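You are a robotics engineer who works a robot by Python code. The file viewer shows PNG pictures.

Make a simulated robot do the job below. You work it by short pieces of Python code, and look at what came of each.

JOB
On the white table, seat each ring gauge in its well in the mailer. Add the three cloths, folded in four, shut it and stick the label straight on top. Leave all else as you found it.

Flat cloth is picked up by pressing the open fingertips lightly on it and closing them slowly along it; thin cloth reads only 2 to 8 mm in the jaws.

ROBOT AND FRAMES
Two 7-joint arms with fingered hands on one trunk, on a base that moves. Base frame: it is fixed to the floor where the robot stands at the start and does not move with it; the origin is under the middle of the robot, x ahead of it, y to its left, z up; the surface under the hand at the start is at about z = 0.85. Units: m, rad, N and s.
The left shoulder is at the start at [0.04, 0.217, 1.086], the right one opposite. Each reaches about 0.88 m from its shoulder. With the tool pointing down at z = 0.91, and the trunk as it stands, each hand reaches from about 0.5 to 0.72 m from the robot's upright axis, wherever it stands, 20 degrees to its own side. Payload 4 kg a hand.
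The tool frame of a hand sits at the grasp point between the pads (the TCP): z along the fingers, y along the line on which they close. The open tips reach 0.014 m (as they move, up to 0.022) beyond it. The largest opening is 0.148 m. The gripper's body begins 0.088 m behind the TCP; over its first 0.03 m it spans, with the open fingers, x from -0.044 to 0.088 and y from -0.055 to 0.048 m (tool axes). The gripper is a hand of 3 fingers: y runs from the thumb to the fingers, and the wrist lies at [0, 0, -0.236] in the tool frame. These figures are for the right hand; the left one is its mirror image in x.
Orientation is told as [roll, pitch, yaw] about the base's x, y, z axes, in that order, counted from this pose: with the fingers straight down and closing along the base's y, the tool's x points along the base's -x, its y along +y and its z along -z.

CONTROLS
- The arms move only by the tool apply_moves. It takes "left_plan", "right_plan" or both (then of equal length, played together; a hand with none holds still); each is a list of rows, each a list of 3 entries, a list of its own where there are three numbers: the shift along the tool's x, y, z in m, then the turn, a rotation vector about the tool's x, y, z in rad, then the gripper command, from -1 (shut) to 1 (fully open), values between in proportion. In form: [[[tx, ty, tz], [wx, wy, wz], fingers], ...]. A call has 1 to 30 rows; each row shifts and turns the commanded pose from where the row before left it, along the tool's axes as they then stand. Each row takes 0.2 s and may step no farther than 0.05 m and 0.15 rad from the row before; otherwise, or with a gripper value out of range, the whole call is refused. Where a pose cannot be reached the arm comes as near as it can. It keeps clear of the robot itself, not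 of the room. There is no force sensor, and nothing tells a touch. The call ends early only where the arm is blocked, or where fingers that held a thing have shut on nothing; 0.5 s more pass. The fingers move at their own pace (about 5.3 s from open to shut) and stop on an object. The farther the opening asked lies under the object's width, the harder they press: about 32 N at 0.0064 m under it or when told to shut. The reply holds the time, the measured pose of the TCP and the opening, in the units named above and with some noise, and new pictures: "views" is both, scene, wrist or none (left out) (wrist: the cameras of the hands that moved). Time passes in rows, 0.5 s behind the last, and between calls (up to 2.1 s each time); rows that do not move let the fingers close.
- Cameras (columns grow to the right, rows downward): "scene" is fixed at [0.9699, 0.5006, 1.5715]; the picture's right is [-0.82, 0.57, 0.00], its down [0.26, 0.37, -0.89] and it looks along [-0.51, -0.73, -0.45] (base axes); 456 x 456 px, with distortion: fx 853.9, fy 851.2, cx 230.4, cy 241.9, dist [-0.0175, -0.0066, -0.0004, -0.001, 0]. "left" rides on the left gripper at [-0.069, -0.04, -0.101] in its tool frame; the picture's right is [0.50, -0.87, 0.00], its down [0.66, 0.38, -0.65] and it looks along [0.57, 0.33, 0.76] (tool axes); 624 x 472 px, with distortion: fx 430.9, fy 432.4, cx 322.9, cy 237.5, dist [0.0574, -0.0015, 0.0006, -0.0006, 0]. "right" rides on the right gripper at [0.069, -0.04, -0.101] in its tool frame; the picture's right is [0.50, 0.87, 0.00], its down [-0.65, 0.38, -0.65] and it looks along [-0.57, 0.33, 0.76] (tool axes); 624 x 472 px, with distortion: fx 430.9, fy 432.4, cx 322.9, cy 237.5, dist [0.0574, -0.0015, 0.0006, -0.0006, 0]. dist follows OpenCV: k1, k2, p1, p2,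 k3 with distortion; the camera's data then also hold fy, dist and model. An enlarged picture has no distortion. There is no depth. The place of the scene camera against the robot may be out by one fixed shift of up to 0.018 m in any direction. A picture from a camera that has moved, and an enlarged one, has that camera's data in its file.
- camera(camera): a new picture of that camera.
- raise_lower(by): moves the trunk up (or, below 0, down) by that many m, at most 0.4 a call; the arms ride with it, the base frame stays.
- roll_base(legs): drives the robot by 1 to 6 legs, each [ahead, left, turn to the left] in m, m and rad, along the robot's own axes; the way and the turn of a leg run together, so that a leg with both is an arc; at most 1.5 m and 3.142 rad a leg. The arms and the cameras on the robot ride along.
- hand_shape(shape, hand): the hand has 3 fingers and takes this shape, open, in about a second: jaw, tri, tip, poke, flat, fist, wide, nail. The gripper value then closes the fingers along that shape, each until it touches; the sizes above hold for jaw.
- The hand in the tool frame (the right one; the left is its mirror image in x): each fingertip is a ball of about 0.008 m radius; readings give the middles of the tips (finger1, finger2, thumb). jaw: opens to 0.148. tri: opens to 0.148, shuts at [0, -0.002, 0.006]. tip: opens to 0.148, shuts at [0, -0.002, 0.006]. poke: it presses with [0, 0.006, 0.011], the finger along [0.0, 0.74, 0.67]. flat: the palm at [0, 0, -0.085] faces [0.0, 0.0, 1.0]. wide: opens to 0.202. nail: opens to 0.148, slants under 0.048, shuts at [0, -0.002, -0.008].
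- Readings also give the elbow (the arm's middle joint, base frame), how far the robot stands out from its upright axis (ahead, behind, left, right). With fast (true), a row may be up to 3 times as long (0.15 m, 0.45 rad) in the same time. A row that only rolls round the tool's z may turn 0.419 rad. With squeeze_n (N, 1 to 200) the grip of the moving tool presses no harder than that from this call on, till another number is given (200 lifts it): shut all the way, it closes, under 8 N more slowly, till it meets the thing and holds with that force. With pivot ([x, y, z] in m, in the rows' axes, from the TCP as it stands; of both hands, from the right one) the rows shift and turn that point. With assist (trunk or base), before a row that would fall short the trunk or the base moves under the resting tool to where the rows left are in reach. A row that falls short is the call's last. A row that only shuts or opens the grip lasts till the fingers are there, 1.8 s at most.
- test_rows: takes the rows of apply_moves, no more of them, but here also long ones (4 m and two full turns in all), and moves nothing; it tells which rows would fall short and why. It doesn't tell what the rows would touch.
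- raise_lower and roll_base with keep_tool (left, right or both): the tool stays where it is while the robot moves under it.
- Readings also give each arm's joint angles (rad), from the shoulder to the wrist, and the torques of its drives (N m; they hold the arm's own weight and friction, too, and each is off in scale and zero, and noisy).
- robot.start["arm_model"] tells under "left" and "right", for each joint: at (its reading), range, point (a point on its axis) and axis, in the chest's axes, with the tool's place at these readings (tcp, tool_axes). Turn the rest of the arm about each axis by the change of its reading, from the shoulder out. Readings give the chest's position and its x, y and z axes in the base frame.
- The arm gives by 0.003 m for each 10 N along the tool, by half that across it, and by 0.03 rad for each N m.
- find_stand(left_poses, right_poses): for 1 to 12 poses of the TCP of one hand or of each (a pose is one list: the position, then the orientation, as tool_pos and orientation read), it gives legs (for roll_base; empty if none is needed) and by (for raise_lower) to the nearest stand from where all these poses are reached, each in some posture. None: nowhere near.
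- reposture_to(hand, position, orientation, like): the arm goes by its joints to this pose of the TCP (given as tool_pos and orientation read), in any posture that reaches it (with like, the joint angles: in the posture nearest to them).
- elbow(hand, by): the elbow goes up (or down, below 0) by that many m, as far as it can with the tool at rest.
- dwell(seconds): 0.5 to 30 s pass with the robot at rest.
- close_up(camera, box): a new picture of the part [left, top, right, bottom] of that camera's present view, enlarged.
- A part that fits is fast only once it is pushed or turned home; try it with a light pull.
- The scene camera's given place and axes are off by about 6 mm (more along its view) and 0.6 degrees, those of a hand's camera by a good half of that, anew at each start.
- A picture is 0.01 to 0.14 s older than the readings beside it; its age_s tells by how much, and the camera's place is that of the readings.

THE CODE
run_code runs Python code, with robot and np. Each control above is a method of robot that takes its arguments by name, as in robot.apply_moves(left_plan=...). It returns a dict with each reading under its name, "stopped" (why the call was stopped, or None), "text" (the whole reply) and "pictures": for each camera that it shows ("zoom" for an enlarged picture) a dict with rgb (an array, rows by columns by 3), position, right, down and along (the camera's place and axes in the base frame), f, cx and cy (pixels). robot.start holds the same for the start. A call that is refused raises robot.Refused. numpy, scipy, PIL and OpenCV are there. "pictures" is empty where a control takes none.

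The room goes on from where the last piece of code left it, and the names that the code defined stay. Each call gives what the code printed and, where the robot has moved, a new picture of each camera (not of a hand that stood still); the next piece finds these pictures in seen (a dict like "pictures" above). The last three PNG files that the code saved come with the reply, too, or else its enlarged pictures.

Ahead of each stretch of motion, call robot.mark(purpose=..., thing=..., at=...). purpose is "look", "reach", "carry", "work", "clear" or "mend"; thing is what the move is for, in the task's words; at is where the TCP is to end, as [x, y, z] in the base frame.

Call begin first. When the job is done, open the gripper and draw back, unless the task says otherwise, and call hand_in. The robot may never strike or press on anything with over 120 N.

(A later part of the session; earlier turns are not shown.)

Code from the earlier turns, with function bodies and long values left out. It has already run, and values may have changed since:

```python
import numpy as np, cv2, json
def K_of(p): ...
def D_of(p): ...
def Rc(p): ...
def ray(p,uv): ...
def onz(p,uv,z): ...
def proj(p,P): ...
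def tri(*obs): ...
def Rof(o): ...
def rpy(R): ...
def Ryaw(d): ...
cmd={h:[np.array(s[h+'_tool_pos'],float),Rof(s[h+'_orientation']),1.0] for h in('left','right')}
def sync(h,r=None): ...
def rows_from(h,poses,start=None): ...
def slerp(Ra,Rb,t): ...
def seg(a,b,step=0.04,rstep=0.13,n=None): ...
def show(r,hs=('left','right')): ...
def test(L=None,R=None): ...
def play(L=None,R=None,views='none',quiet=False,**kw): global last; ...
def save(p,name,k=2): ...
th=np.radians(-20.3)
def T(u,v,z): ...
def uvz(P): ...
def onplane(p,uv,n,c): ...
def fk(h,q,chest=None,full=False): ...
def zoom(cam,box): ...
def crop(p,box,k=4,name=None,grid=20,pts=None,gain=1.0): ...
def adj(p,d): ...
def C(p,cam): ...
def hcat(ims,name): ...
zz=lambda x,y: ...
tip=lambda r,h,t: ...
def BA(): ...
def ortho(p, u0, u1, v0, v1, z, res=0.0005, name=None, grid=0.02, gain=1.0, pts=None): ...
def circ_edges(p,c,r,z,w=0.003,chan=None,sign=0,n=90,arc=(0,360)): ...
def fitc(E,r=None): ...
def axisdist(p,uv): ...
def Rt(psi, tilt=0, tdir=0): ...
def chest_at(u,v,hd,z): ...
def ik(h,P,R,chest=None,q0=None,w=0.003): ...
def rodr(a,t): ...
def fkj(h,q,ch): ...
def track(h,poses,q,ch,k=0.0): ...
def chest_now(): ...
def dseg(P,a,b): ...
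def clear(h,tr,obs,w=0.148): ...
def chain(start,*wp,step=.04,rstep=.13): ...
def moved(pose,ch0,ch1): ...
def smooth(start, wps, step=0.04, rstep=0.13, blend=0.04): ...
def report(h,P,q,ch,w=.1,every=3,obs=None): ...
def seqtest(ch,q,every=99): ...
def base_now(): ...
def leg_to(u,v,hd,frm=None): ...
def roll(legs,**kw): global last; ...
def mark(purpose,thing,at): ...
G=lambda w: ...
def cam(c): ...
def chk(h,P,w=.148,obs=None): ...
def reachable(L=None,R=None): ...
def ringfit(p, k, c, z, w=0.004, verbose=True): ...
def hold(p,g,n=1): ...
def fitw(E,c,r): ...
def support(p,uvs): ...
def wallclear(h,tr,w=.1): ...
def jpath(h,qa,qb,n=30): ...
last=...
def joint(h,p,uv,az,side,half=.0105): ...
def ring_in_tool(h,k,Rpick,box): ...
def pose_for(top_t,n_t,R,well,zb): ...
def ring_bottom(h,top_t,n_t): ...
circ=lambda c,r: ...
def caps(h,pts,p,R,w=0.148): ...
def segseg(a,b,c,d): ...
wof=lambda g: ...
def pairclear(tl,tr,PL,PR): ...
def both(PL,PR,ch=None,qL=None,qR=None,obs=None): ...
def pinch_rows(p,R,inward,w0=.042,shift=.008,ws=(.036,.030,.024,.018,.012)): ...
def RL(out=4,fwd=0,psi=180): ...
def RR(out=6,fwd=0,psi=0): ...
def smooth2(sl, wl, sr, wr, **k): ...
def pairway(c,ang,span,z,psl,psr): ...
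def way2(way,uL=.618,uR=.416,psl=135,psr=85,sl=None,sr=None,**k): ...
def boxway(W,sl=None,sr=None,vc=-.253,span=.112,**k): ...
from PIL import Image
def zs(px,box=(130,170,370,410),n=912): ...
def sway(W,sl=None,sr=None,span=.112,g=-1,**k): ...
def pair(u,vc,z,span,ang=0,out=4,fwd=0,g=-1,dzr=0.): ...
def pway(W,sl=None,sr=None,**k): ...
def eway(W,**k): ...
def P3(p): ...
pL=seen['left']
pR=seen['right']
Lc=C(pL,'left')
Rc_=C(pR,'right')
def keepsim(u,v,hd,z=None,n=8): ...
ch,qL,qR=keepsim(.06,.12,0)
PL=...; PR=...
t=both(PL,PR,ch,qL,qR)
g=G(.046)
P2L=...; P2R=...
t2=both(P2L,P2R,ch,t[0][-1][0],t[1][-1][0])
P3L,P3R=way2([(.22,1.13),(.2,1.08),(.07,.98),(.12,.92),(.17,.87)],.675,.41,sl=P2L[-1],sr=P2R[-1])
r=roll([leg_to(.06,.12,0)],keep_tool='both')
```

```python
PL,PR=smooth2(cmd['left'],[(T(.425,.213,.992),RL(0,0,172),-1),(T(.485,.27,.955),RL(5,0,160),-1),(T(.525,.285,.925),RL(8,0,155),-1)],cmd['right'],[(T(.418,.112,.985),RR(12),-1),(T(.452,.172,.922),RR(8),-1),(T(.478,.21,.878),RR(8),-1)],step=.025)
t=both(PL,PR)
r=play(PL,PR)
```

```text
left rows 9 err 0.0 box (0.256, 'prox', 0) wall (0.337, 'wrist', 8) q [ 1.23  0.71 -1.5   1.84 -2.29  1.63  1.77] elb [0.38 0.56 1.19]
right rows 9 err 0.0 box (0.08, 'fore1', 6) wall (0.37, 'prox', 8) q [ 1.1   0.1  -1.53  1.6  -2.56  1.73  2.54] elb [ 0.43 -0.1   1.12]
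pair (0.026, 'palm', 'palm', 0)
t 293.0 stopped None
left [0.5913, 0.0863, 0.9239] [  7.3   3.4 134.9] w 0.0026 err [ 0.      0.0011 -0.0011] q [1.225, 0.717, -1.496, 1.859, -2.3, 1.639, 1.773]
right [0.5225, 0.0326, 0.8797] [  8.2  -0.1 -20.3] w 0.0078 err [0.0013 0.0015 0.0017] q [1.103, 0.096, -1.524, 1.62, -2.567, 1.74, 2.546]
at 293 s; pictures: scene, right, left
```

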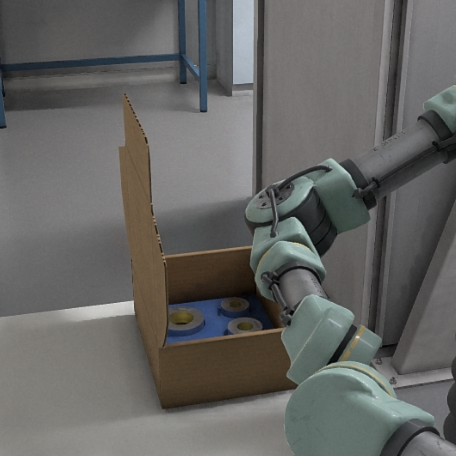

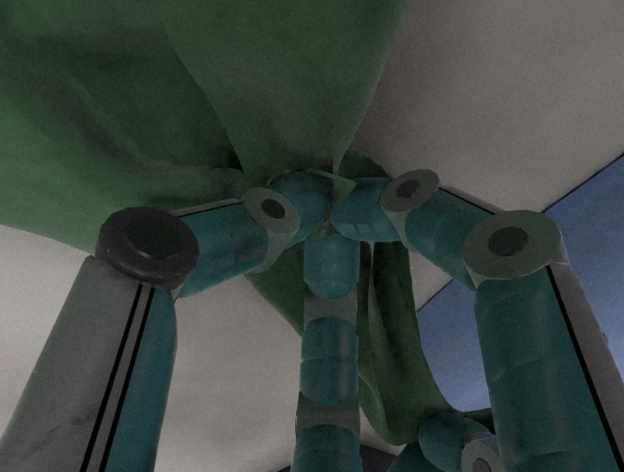

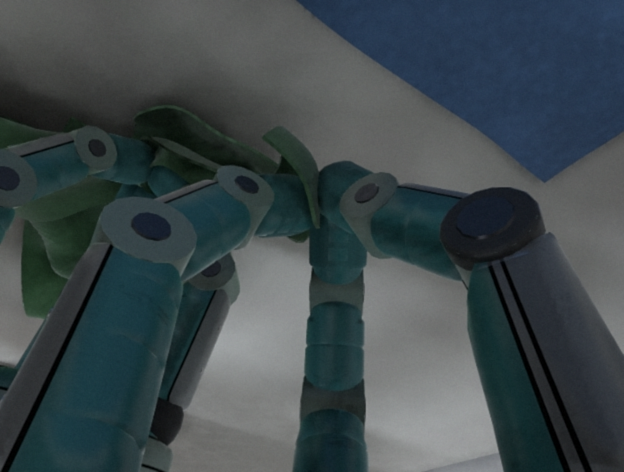

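```python
g=G(.046)
mark('reach','green cloth corner',T(.41,.12,.96))
PR=hold(cmd['right'],g,1)+smooth(cmd['right'],[(T(.47,.20,.92),RR(8,0,15),g),(T(.43,.14,.965),Rt(90),g),(T(.405,.11,.965),Rt(135),g)],rstep=.14)
both([tuple(cmd['left'])],PR)
r=play(None,PR,views='wrist')
pR=r['pictures']['right'];Rc_=C(pR,'right')
ortho(Rc_,.32,.62,-.06,.30,.856,res=.0005,gain=1.3,name='o1')
```

```text
left rows 1 err 0.0 box (0.301, 'prox', 0) wall (0.337, 'wrist', 0) q [ 1.23  0.7  -1.5   1.84 -2.3   1.64  1.77] elb [0.38 0.56 1.19]
right rows 21 err 0.0001 box (0.064, 'elbow', 11) wall (0.37, 'prox', 0) q [ 1.6   0.24 -1.91  2.13 -2.17  1.51  0.69] elb [ 0.47 -0.15  1.29]
pair (0.019, 'fing', 'prox', 1)
t 299.4 stopped None
right [0.4188, -0.0355, 0.9646] [  0.1   0.1 114.5] w 0.0455 err [ 0.0008  0.0018 -0.0004] q [1.595, 0.223, -1.902, 2.129, -2.178, 1.531, 0.698]
at 299 s; pictures: scene, right, o1.png
```

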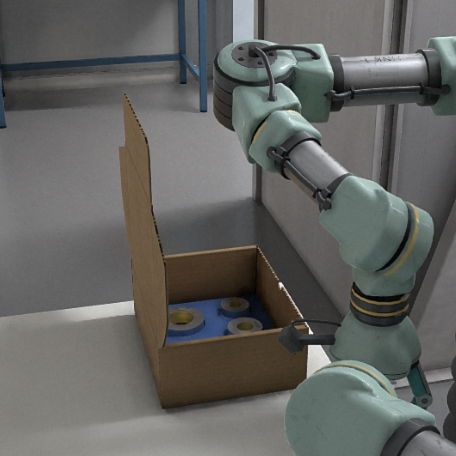

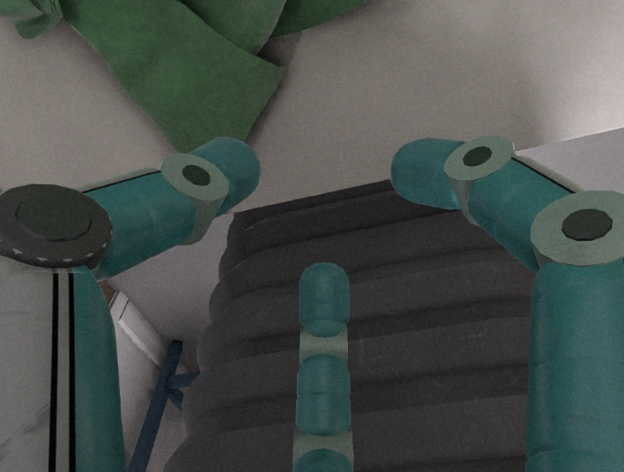

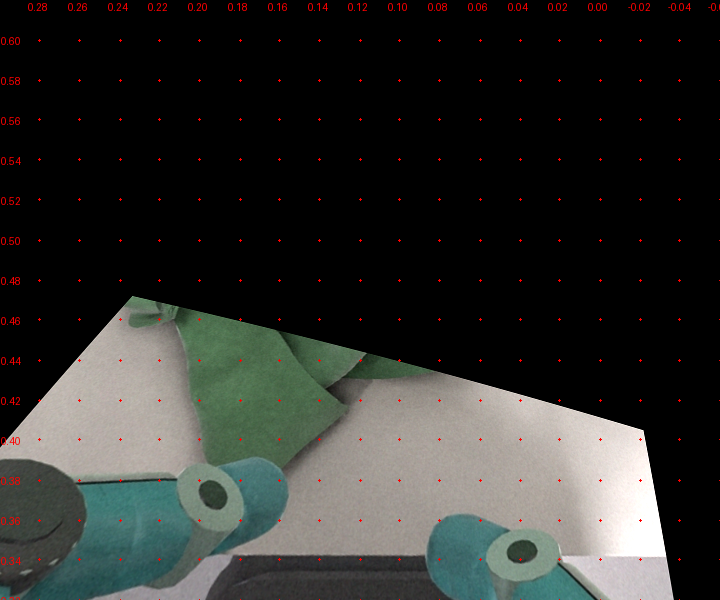

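```python
zr=zoom('right',[100,0,340,180]);ZR=C(zr,'right')
Image.fromarray(np.clip(zr['rgb']*1.8,0,255).astype(np.uint8)).resize((960,720)).save('z1.png')
print([P3(onz(Rc_,(283,68),z)) for z in (.853,.86,.87,.88)])
pL=cam('left');Lc=C(pL,'left');Image.fromarray(np.clip(pL['rgb']*1.8,0,255).astype(np.uint8)).resize((936,708)).save('l1.png')
```

```text
[[0.416, 0.128, 0.853], [0.418, 0.126, 0.86], [0.421, 0.125, 0.87], [0.425, 0.123, 0.88]]
at 299 s; pictures: z1.png, l1.png
```

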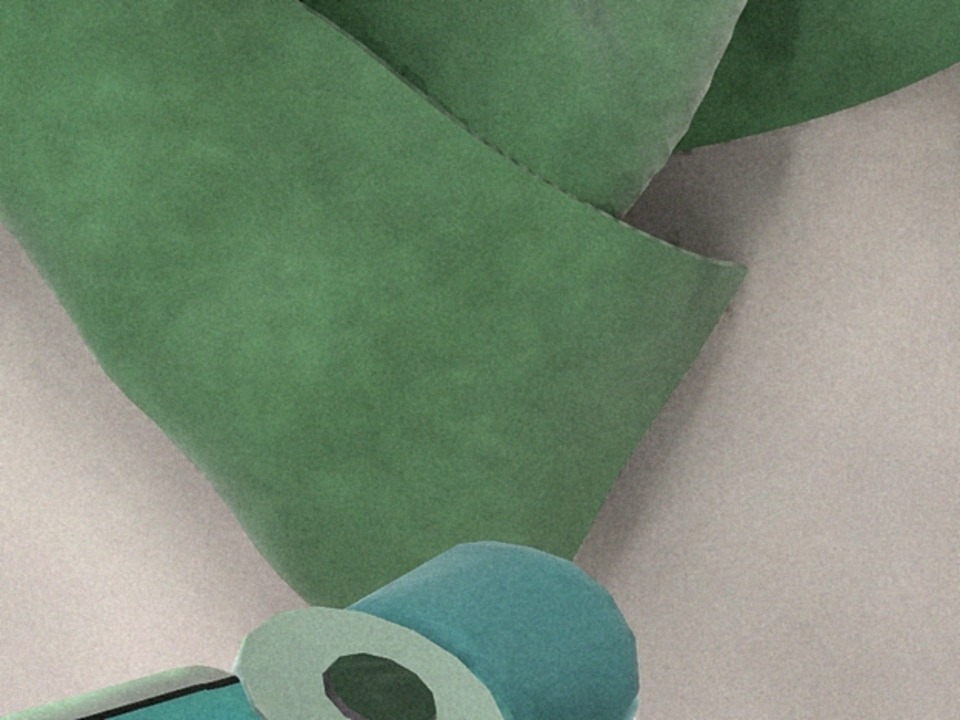

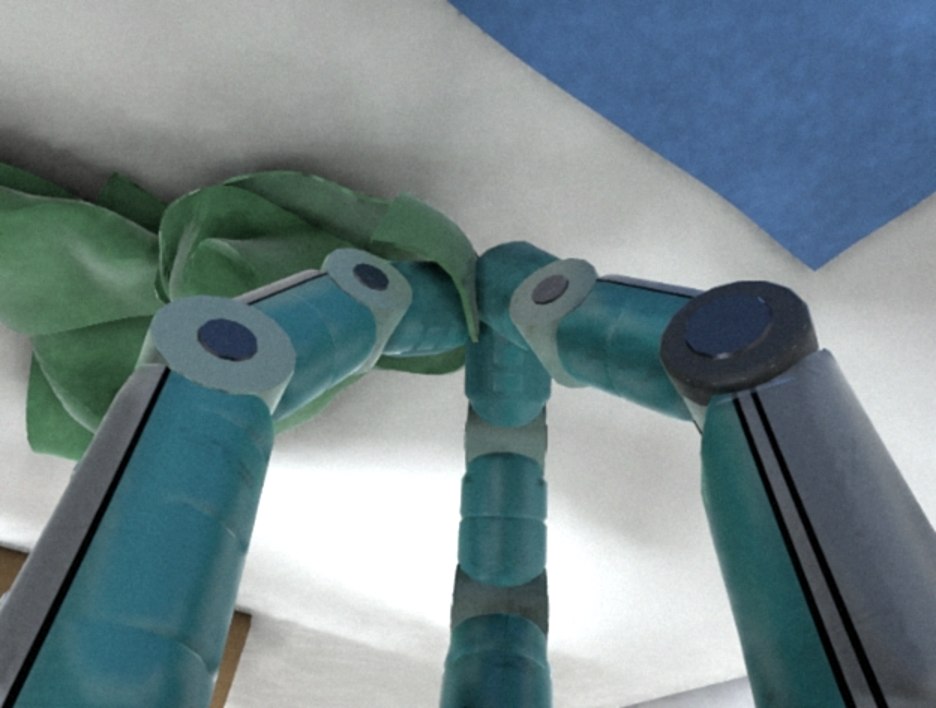

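```python
g=G(.046)
tgt=(T(.415,.148,.8625),Rt(120),g)
PR=smooth(cmd['right'],[(T(.415,.148,.895),Rt(120),g),tgt],step=.025,blend=.02)
both([tuple(cmd['left'])],PR)
r=play(None,PR,views='wrist');print(uvz(r['right_tool_pos']))
Image.fromarray(np.clip(r['pictures']['right']['rgb']*1.6,0,255).astype(np.uint8)).save('r0.png')
mark('work','green cloth corner',tgt[0])
r=play(None,hold(tgt,-1,3))
```

```text
left rows 1 err 0.0 box (0.301, 'prox', 0) wall (0.337, 'wrist', 0) q [ 1.23  0.71 -1.5   1.84 -2.3   1.64  1.77] elb [0.38 0.56 1.19]
right rows 6 err 0.0 box (0.064, 'elbow', 1) wall (0.379, 'elbow', 1) q [ 1.36  0.13 -1.97  1.87 -2.34  1.47  0.9 ] elb [ 0.46 -0.11  1.2 ]
pair (0.095, 'palm', 'palm', 3)
t 301.1 stopped None
right [0.4434, -0.0026, 0.8666] [-1.   0.2 99.9] w 0.0464 err [0.0028 0.0026 0.0041] q [1.367, 0.115, -1.965, 1.881, -2.358, 1.48, 0.918]
[0.4168 0.1514 0.8666]
t 303.9 stopped None
right [0.443, -0.0025, 0.8642] [-0.4  0.  99.6] w 0.022 err [0.0024 0.0027 0.0017] q [1.361, 0.115, -1.965, 1.874, -2.349, 1.478, 0.915]
at 304 s; pictures: scene, right, r0.png
```

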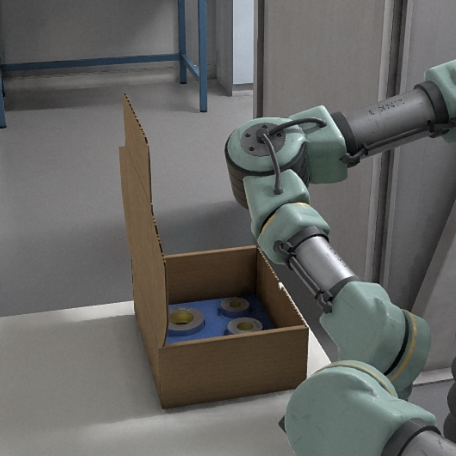

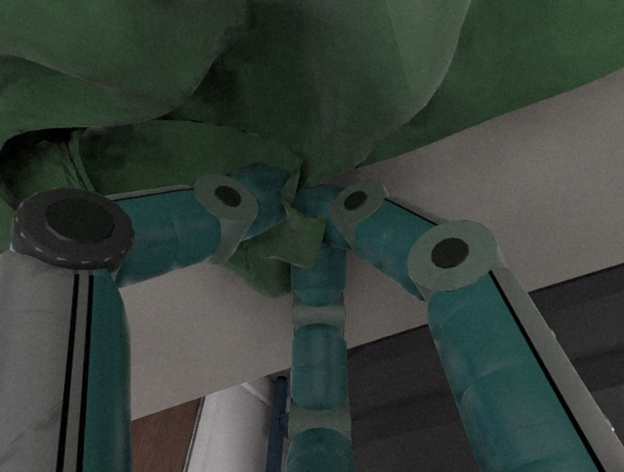

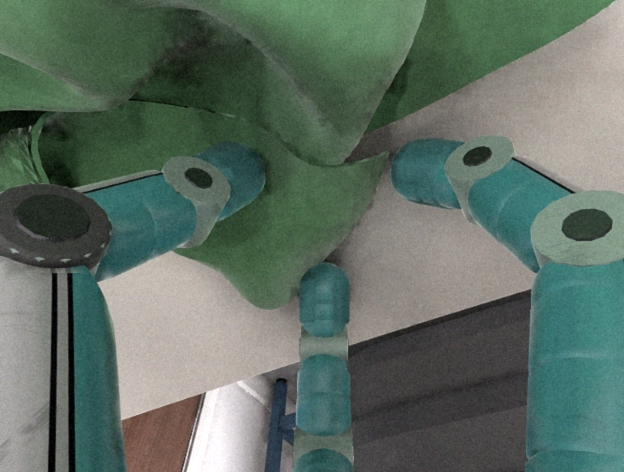

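```python
print(r['right_fingertips'])
zr=zoom('right',[180,90,420,310])
Image.fromarray(np.clip(zr['rgb']*2.2,0,255).astype(np.uint8)).resize((960,880)).save('z1.png')
```

```text
[[0.0002, -0.0046, 0.0022], [-0.0102, 0.004, 0.0032], [0.0, -0.0191, 0.0011]]
at 304 s; pictures: z1.png
```

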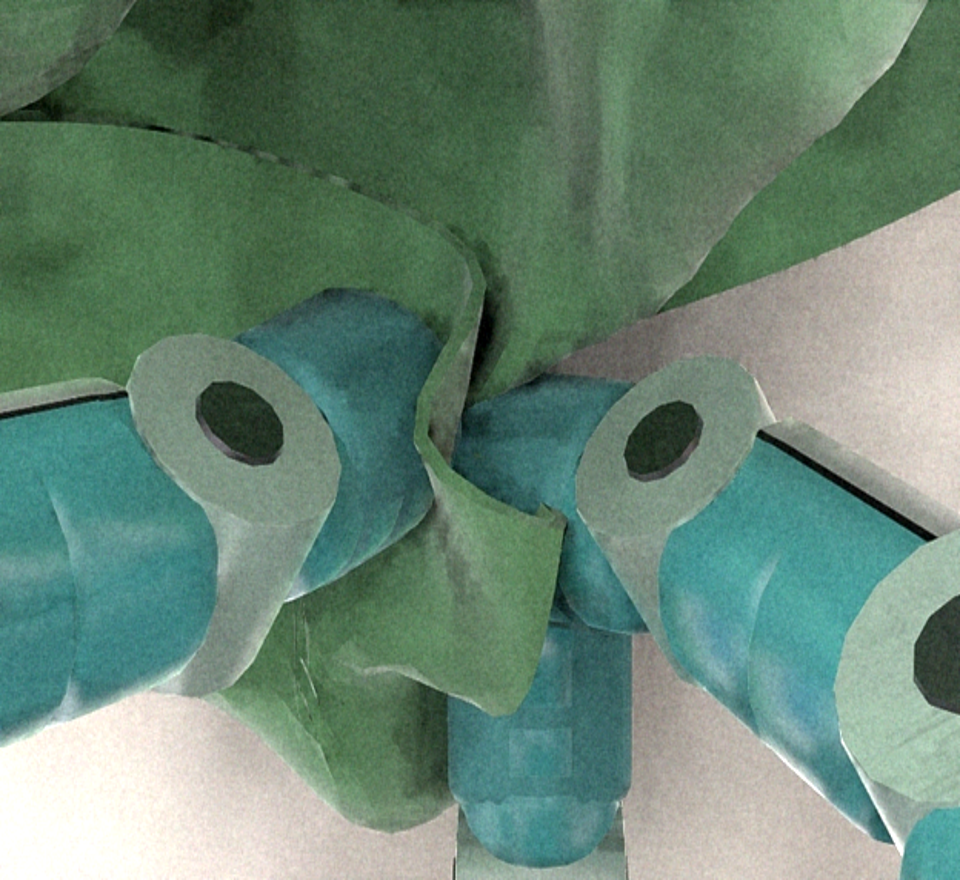

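```python
mark('carry','green cloth',T(.41,.2,1.14))
PL,PR=smooth2(cmd['left'],[(T(.555,.27,.97),Rt(145),-1)],cmd['right'],[(T(.405,.155,.92),Rt(110),-1)],step=.025)
both(PL,PR)
r=play(PL,PR)
```

```text
left rows 3 err 0.0 box (0.268, 'prox', 2) wall (0.307, 'wrist', 2) q [ 1.41  0.57 -1.6   1.74 -2.28  1.79  1.58] elb [0.42 0.51 1.23]
right rows 3 err 0.0 box (0.067, 'elbow', 2) wall (0.381, 'elbow', 2) q [ 1.43  0.13 -1.87  1.97 -2.3   1.59  1.08] elb [ 0.46 -0.11  1.23]
pair (0.09, 'wrist', 'wrist', 2)
t 305.5 stopped None
left [0.6145, 0.0616, 0.9701] [  0.1   0.  124.6] w 0.0023 err [0.0003 0.0009 0.0001] q [1.414, 0.581, -1.593, 1.761, -2.285, 1.794, 1.581]
right [0.4343, 0.0063, 0.9197] [-0.2 -0.1 90. ] w 0.022 err [ 0.0007  0.0014 -0.0003] q [1.433, 0.117, -1.869, 1.981, -2.311, 1.6, 1.091]
at 306 s; pictures: scene, right, left
```

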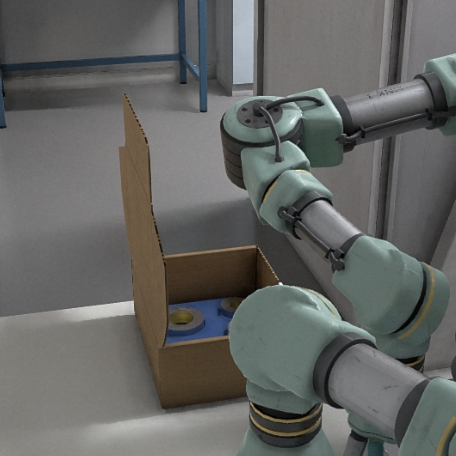

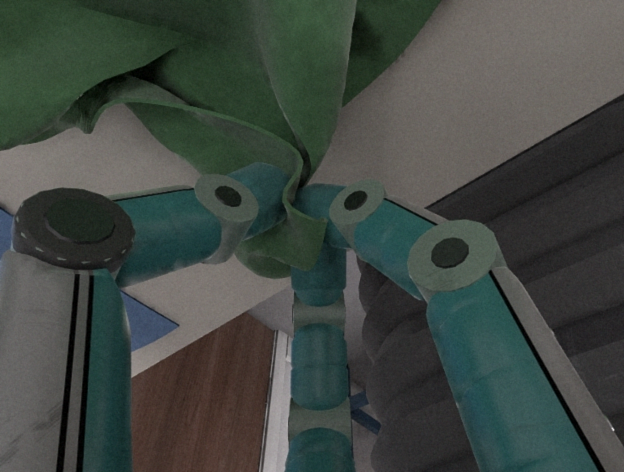

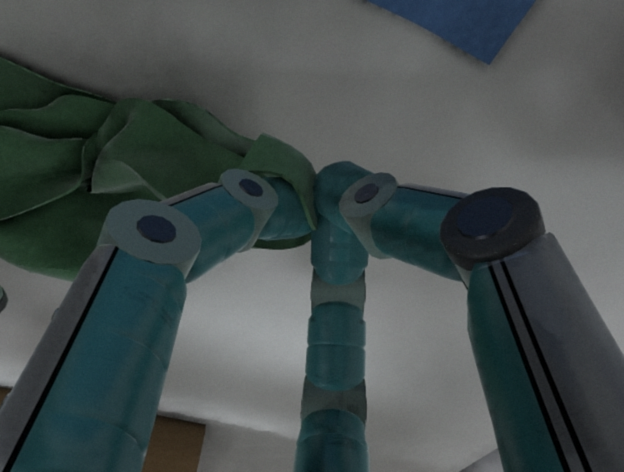

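```python
print(r['right_fingertips'],r['left_fingertips'])
zr=zoom('right',[60,0,460,300])
Image.fromarray(np.clip(zr['rgb']*2.2,0,255).astype(np.uint8)).resize((1200,900)).save('z1.png')
zl=zoom('left',[0,40,380,325])
Image.fromarray(np.clip(zl['rgb']*2.4,0,255).astype(np.uint8)).resize((1200,900)).save('z2.png')
```

```text
[[0.0002, -0.0046, 0.0022], [-0.0102, 0.004, 0.0032], [0.0, -0.0191, 0.0011]] [[-0.0021, 0.0077, 0.0041], [0.0081, -0.0016, 0.0012], [0.0002, -0.0052, 0.0047]]
at 306 s; pictures: z1.png, z2.png
```

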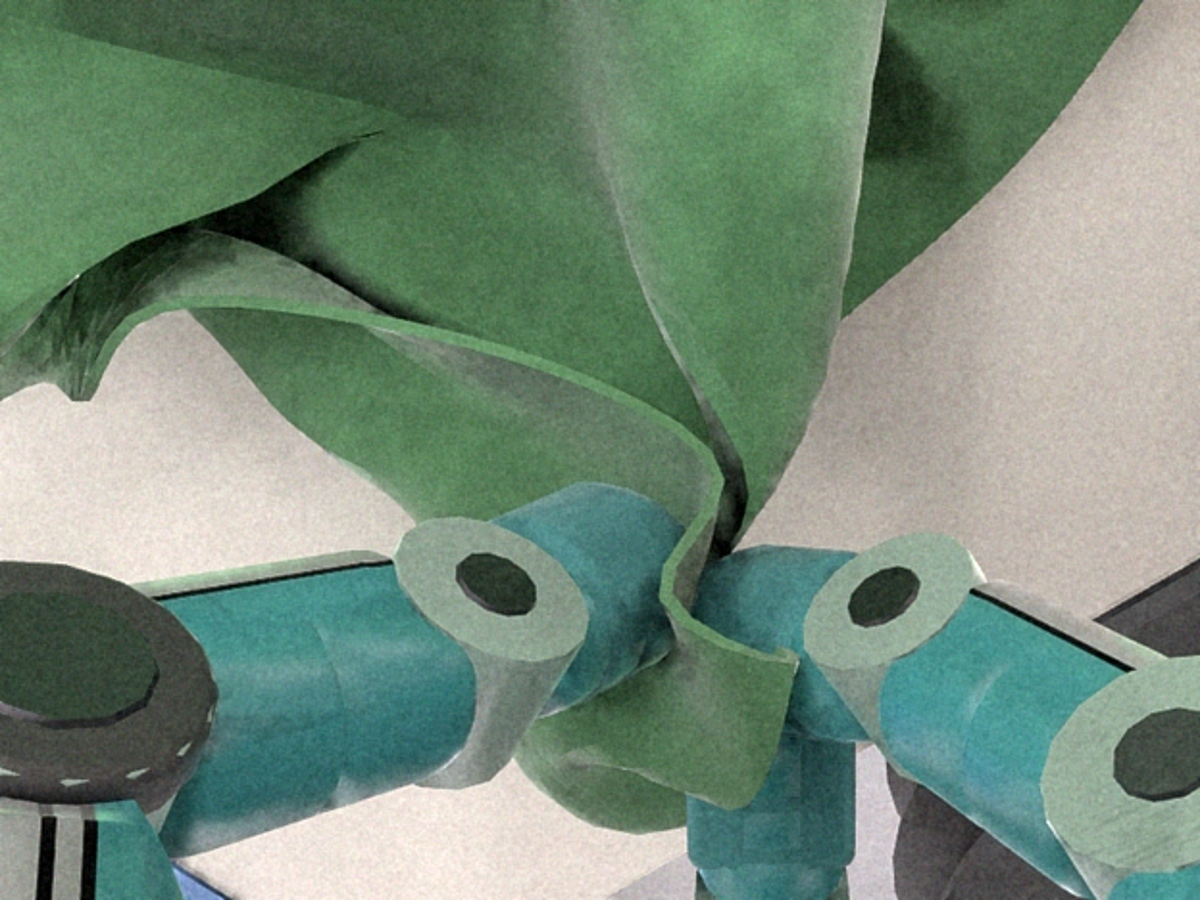

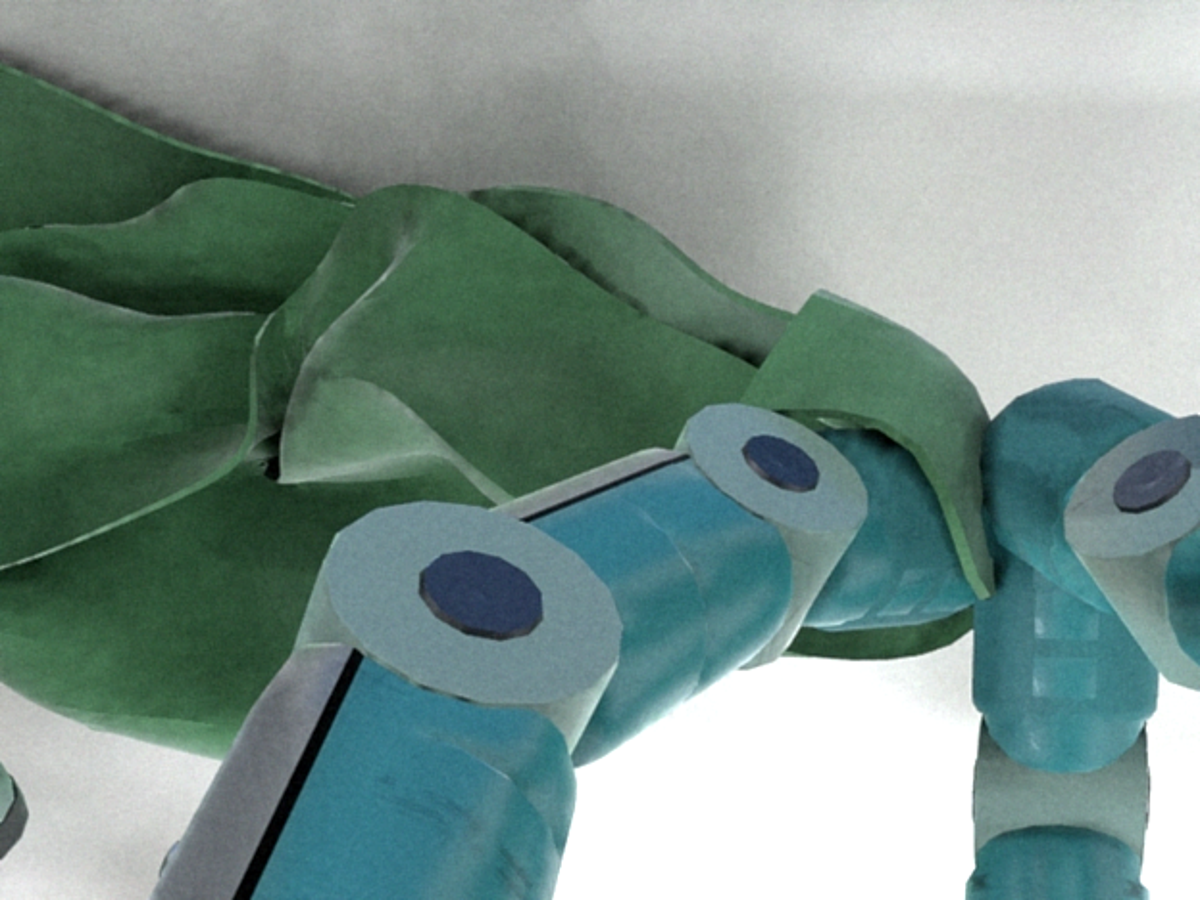

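```python
mark('mend','green cloth corner',T(.40,.13,.872))
g=G(.04)
PR=smooth(cmd['right'],[(T(.402,.135,.89),Rt(110),-1),(T(.40,.125,.870),Rt(110),-1)],step=.025)
r=play(None,PR+hold(PR[-1],g,1),views='wrist')
Image.fromarray(np.clip(r['pictures']['right']['rgb']*1.8,0,255).astype(np.uint8)).resize((1248,944)).save('r0.png')
print(r['right_fingertips'])
```

```text
t 307.5 stopped None
right [0.4199, -0.0201, 0.8697] [-0.2 -0.1 89.9] w 0.0342 err [ 0.0014  0.0014 -0.0003] q [1.358, 0.18, -1.962, 1.988, -2.403, 1.518, 1.115]
[[0.0139, 0.0081, -0.0004], [-0.0113, 0.0059, 0.0007], [0.0002, -0.0158, 0.0011]]
at 308 s; pictures: scene, right, r0.png
```

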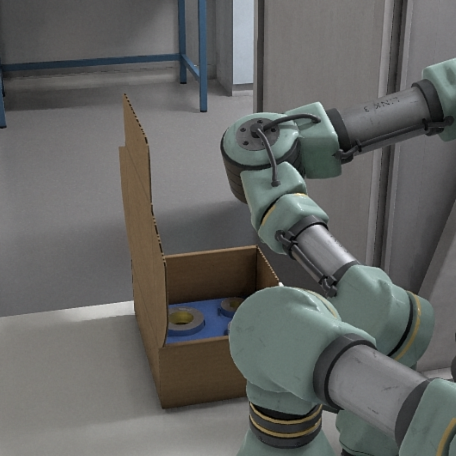

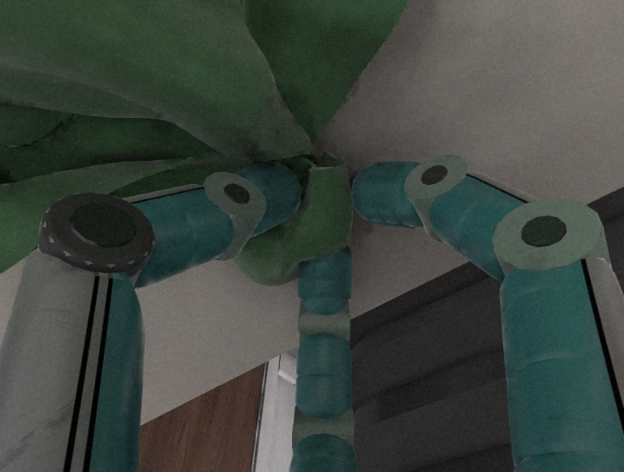

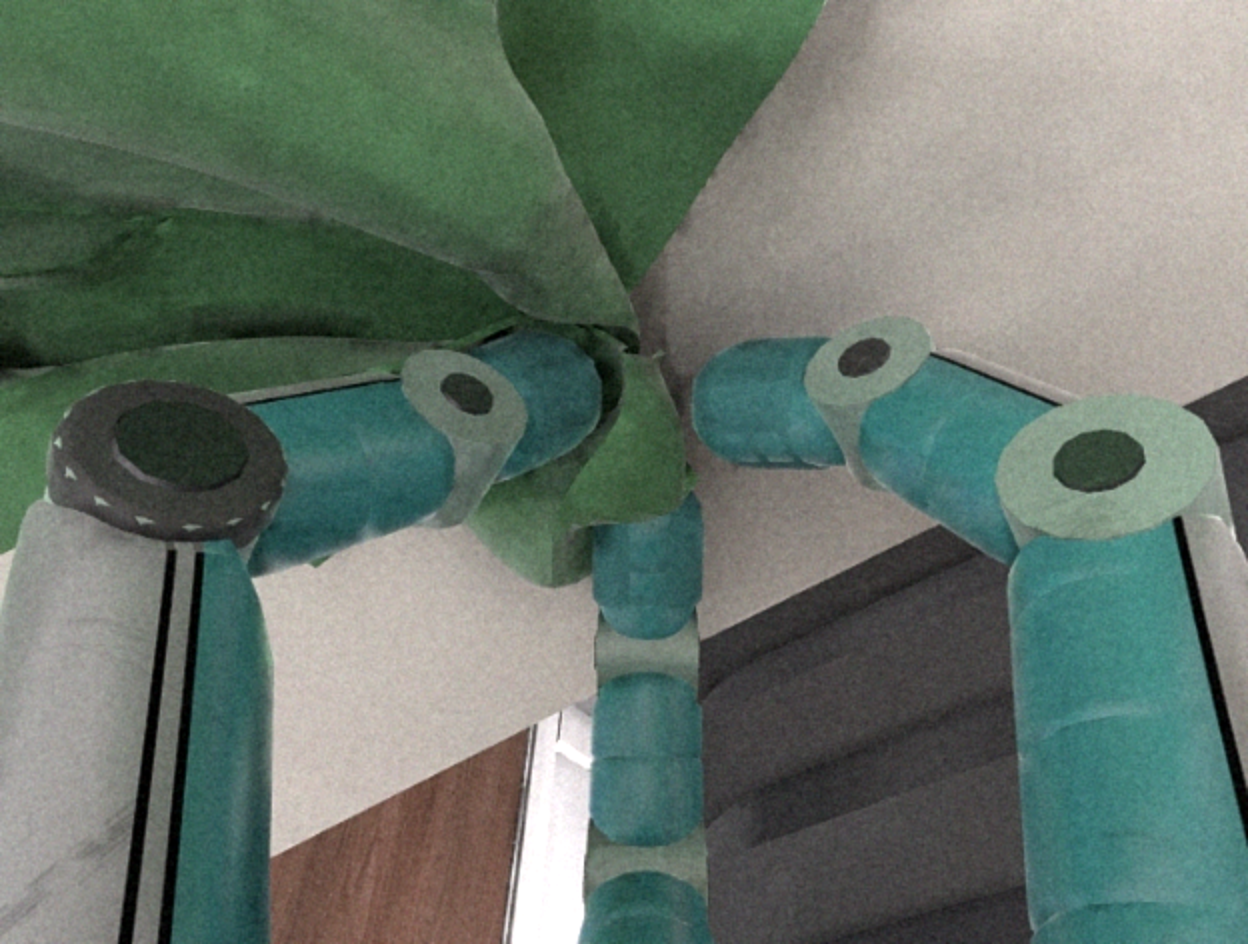

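```python
tgt=(T(.398,.127,.875),Rt(110),cmd['right'][2])
r=play(None,[tgt]+hold(tgt,-1,3));print(r['right_fingertips'])
mark('carry','green cloth',T(.41,.2,1.14))
PR=smooth(cmd['right'],[(T(.395,.15,.925),Rt(105),-1)],step=.025)
r=play(None,PR,views='wrist');print(r['right_fingertips'])
Image.fromarray(np.clip(r['pictures']['right']['rgb']*1.8,0,255).astype(np.uint8)).resize((1248,944)).save('r0.png')
```

```text
t 309.6 stopped None
right [0.4188, -0.017, 0.8743] [-0.2 -0.1 89.9] w 0.0203 err [ 0.0015  0.002  -0.0007] q [1.365, 0.175, -1.955, 1.997, -2.398, 1.527, 1.122]
[[0.0082, 0.005, 0.0003], [-0.0076, 0.0044, 0.0011], [-0.0001, -0.0088, 0.0014]]
t 311.1 stopped None
right [0.4239, 0.0054, 0.9244] [-0.2  0.  84.7] w 0.02 err [ 0.0014  0.0018 -0.0006] q [1.435, 0.124, -1.861, 2.025, -2.325, 1.625, 1.204]
[[0.0073, 0.0047, 0.0008], [-0.0076, 0.0044, 0.0011], [-0.0001, -0.0088, 0.0014]]
at 311 s; pictures: scene, right, r0.png
```

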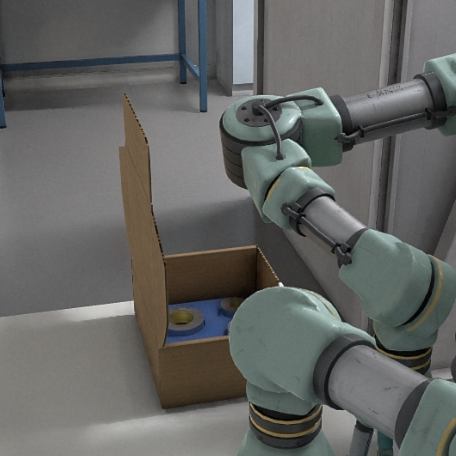

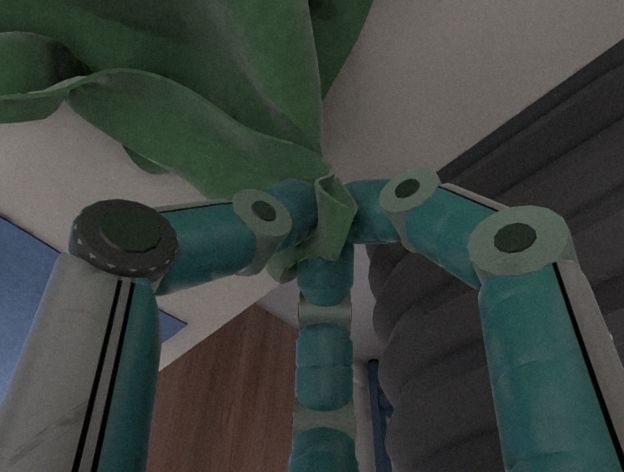

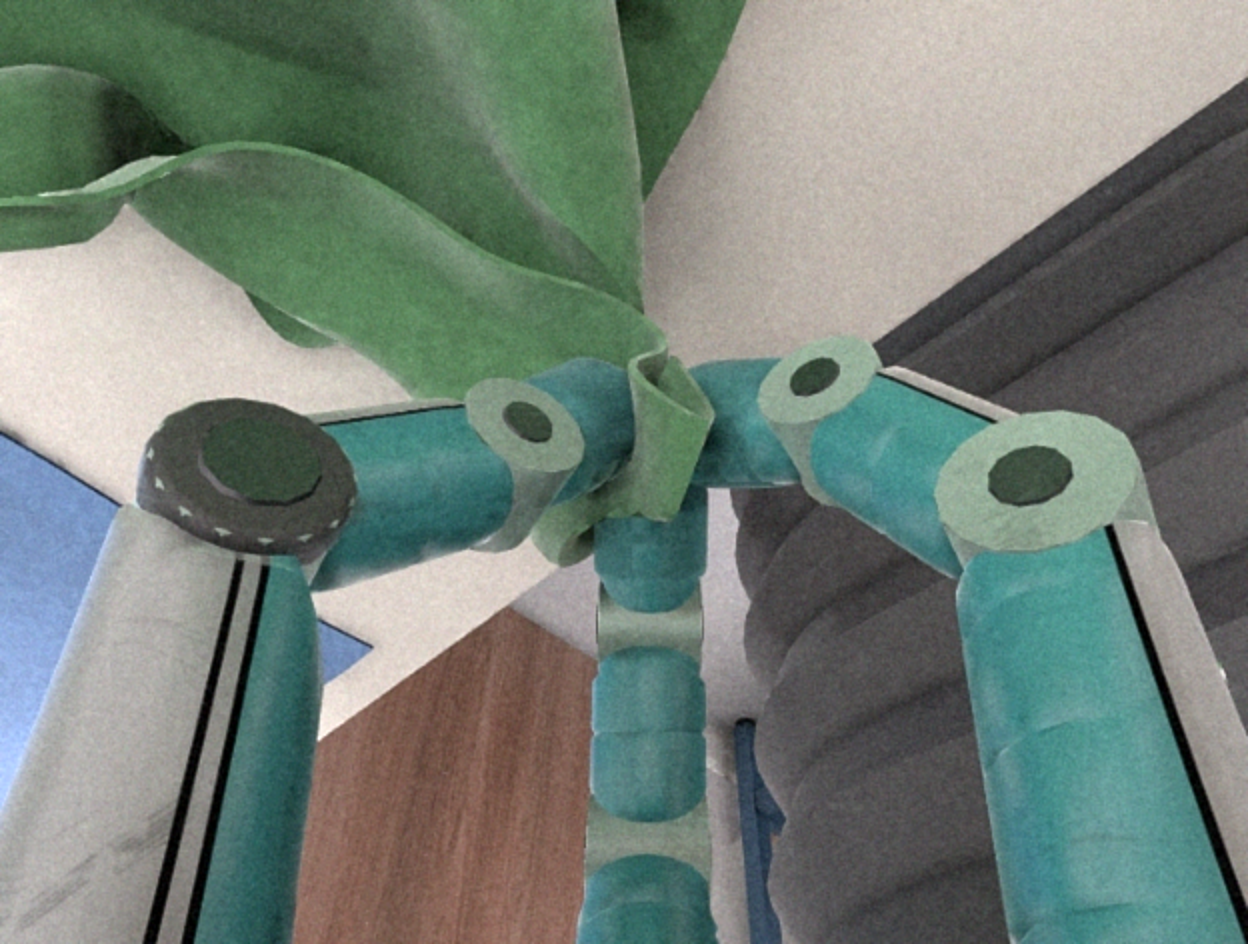

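```python
PL,PR=smooth2(cmd['left'],[(T(.60,.24,1.05),Rt(135),-1),(T(.655,.19,1.17),Rt(125),-1)],cmd['right'],[(T(.405,.17,1.04),Rt(95),-1),(T(.41,.19,1.172),Rt(80),-1)],step=.03)
both(PL,PR);print(reachable(PL,PR))
r=play(PL,PR)
```

```text
left rows 10 err 0.0 box (0.213, 'prox', 7) wall (0.196, 'prox', 9) q [ 1.82  0.19 -1.66  1.07 -2.02  2.04  0.8 ] elb [0.46 0.38 1.37]
right rows 10 err 0.0 box (0.065, 'elbow', 0) wall (0.375, 'elbow', 3) q [ 1.84  0.07 -1.45  1.88 -1.93  1.98  1.37] elb [ 0.46 -0.08  1.39]
pair (0.078, 'elbow', 'wrist', 9)
True
t 314.0 stopped None
left [0.6812, -0.0485, 1.1697] [  0.2   0.  104.6] w 0.0023 err [ 0.001   0.0005 -0.0003] q [1.831, 0.209, -1.656, 1.1, -2.012, 2.035, 0.815]
right [0.4517, 0.0376, 1.1716] [ 0.   0.  59.8] w 0.0197 err [ 0.0012  0.0016 -0.0004] q [1.845, 0.052, -1.449, 1.88, -1.923, 1.974, 1.379]
at 314 s; pictures: scene, right, left
```

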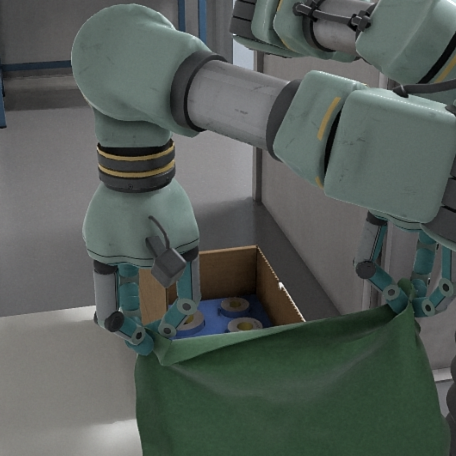

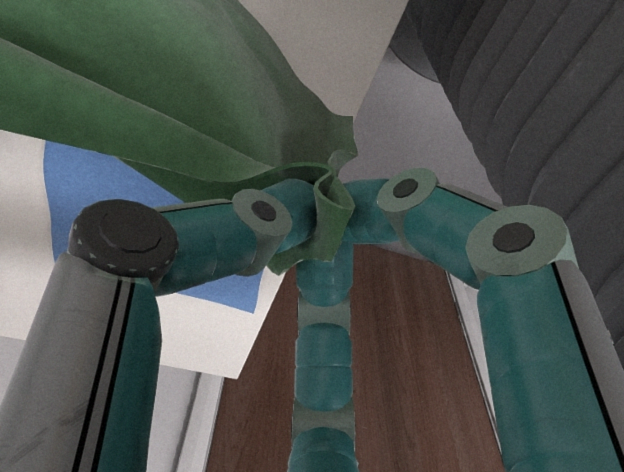

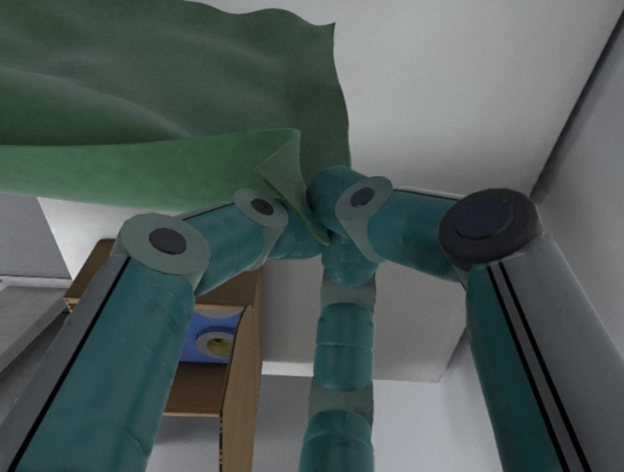

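```python
pL=seen['left'];pR=seen['right'];pS=seen['scene']
Lc=C(pL,'left');Rc_=C(pR,'right')
for px in [(335,22),(260,10),(185,0)]:
    print('L',px,[P3(onz(Lc,px,z)) for z in (.87,.89,.91,.93)])
for px in [(353,117),(345,160),(280,60),(238,0),(120,160)]:
    print('R',px,[P3(onz(Rc_,px,z)) for z in (.87,.89,.91,.93)])
hcat([crop(pR,(200,60,420,300),4,gain=1.6),crop(pL,(220,0,400,260),3.7,gain=1.6)],'l1')
```

```text
L (335, 22) [[0.666, 0.161, 0.87], [0.665, 0.166, 0.89], [0.665, 0.172, 0.91], [0.664, 0.177, 0.93]]
L (260, 10) [[0.603, 0.164, 0.87], [0.605, 0.17, 0.89], [0.607, 0.175, 0.91], [0.61, 0.18, 0.93]]
L (185, 0) [[0.541, 0.166, 0.87], [0.547, 0.171, 0.89], [0.552, 0.176, 0.91], [0.557, 0.181, 0.93]]
R (353, 117) [[0.345, 0.282, 0.87], [0.349, 0.274, 0.89], [0.354, 0.266, 0.91], [0.359, 0.257, 0.93]]
R (345, 160) [[0.333, 0.33, 0.87], [0.339, 0.319, 0.89], [0.344, 0.308, 0.91], [0.349, 0.298, 0.93]]
R (280, 60) [[0.428, 0.256, 0.87], [0.428, 0.249, 0.89], [0.429, 0.242, 0.91], [0.429, 0.235, 0.93]]
R (238, 0) [[0.474, 0.223, 0.87], [0.472, 0.217, 0.89], [0.47, 0.212, 0.91], [0.468, 0.206, 0.93]]
R (120, 160) [[0.556, 0.415, 0.87], [0.55, 0.4, 0.89], [0.544, 0.385, 0.91], [0.538, 0.37, 0.93]]
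at 314 s; pictures: l1.png
```

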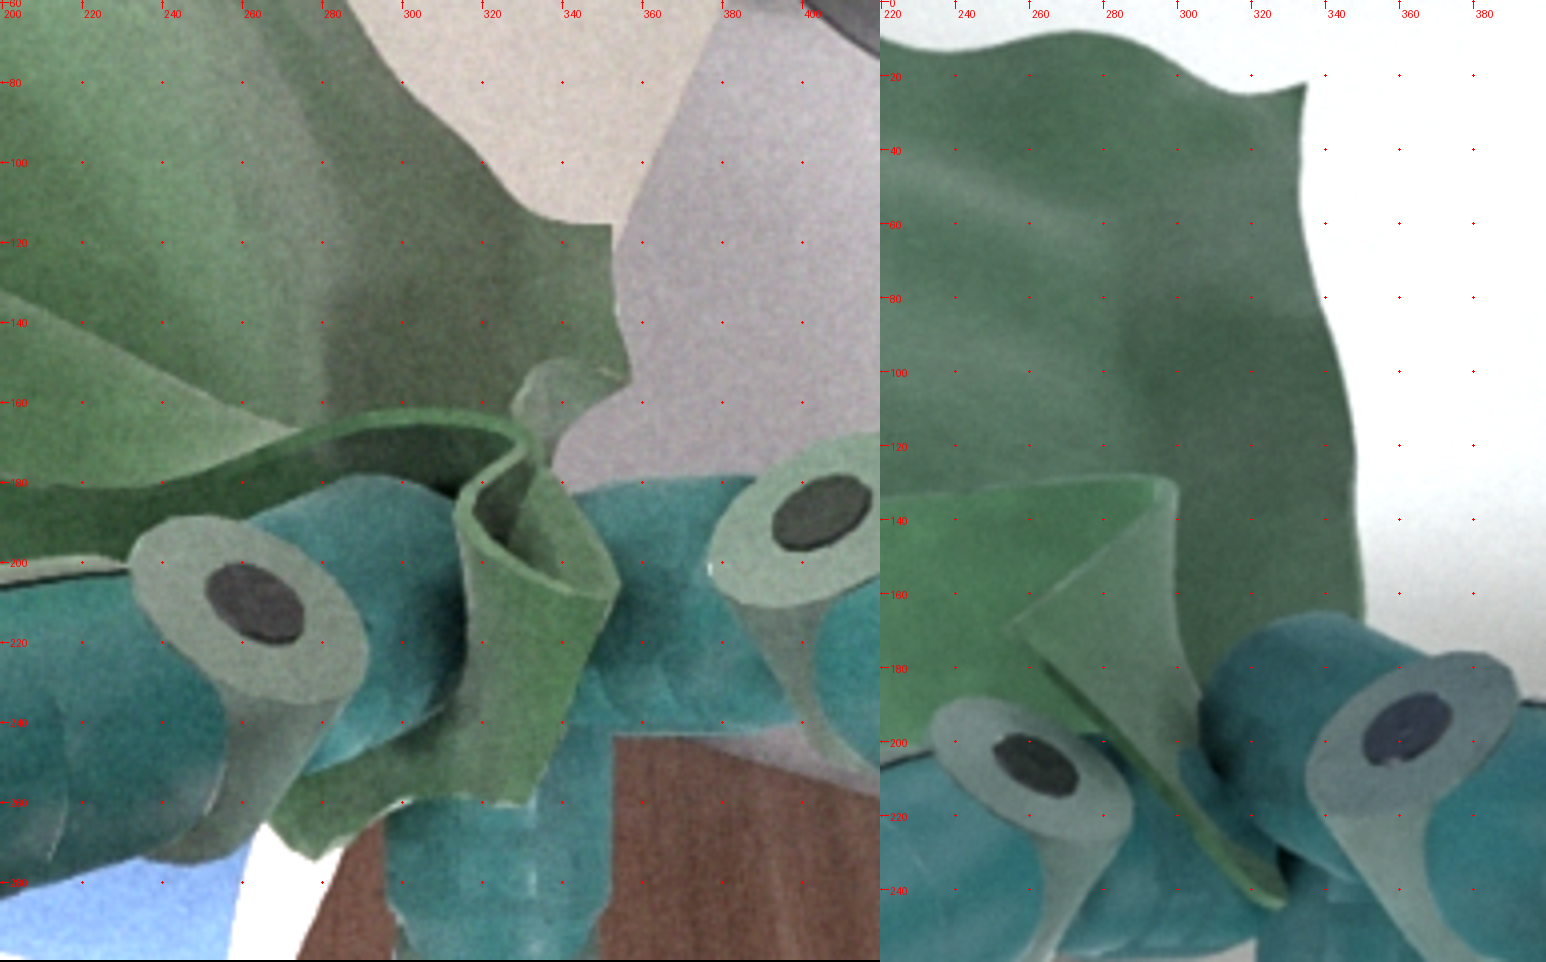

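```python
mark('work','green cloth',T(.677,.13,.885))
PL,PR=way2([(.195,1.125),(.17,1.09),(.11,1.065),(.04,1.0)],.677,.425,125,80,step=.025,blend=.02)
both(PL,PR);ok=reachable(PL,PR);print(ok)
if ok:
    r=play(PL,PR)
    pL=r['pictures'].get('left') or cam('left');pR=cam('right')
    hcat([ortho(C(pL,'left'),.32,.74,-.04,.32,.852,res=.0006,gain=1.5),ortho(C(pR,'right'),.32,.74,-.04,.32,.852,res=.0006,gain=1.5)],'o1')
```

```text
left rows 12 err 0.0071 box (0.069, 'palm', 11) wall (0.174, 'prox', 10) q [ 1.48 -0.32 -1.57  0.37 -2.2   1.82  0.74] elb [0.44 0.2  1.26]
right rows 12 err 0.0 box (0.088, 'elbow', 8) wall (0.378, 'elbow', 4) q [ 1.55  0.49 -1.73  2.21 -2.22  1.74  1.37] elb [ 0.44 -0.24  1.28]
pair (0.025, 'elbow', 'wrist', 10)
left hand would fall short: row 12 (row 12: joint 2 at its end (1 is at the shoulder); short by 0.008 m and 0.0 rad; no clear posture reaches the last pose from here; it does with the base 0.1 m ahead and 0.0 to the left; it does with the tool turned by [-0.14, -0.227, 0.0] rad about the base axes; with assist the robot looks for a place from which the rows are in reach)
left fingertips at the last pose, as now bent (base frame): [[0.642, -0.203, 0.999], [0.657, -0.204, 0.999], [0.652, -0.196, 0.996]]
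right fingertips at the last pose, as now bent (base frame): [[0.407, -0.112, 1.001], [0.414, -0.1, 1.0], [0.421, -0.113, 1.0]]
False
at 316 s; pictures: scene
```

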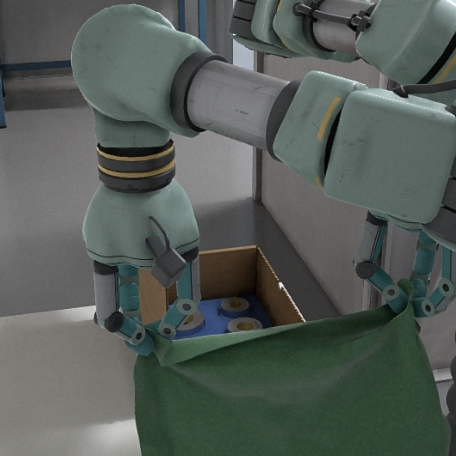

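```python
def way3(way,uL,uR,psl,psr,sl=None,sr=None,**k):
    return smooth2(sl or cmd['left'],[(T(uL,w[0],w[1]),Rt(psl,w[2],-30),-1) for w in way],sr or cmd['right'],[(T(uR,w[0],w[1]+.002),Rt(psr),-1) for w in way],**k)
PL,PR=way3([(.195,1.125,2),(.17,1.09,4),(.11,1.065,7),(.04,1.0,10)],.675,.423,125,80,step=.025,blend=.02)
both(PL,PR);ok=reachable(PL,PR);print(ok)
if ok:
    r=play(PL,PR)
    pL=cam('left');pR=cam('right')
    hcat([ortho(C(pL,'left'),.32,.74,-.04,.32,.852,res=.0006,gain=1.5),ortho(C(pR,'right'),.32,.74,-.04,.32,.852,res=.0006,gain=1.5)],'o1')
```

```text
left rows 12 err 0.0 box (0.066, 'palm', 11) wall (0.178, 'prox', 3) q [ 1.48 -0.1  -1.59  0.88 -2.2   1.61  1.13] elb [0.46 0.28 1.25]
right rows 12 err 0.0 box (0.088, 'elbow', 8) wall (0.378, 'elbow', 4) q [ 1.55  0.49 -1.73  2.22 -2.22  1.74  1.38] elb [ 0.44 -0.24  1.28]
pair (0.076, 'elbow', 'wrist', 1)
True
t 318.8 stopped None
left [0.6467, -0.198, 0.9991] [ -4.1   8.7 104.1] w 0.0023 err [-0.0003 -0.0013 -0.0009] q [1.491, -0.087, -1.607, 0.915, -2.176, 1.607, 1.141]
right [0.4111, -0.1104, 1.0014] [-0.1 -0.2 59.8] w 0.0197 err [ 0.0005 -0.0012 -0.0006] q [1.557, 0.478, -1.73, 2.229, -2.225, 1.742, 1.398]
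at 319 s; pictures: scene, right, left, o1.png
```

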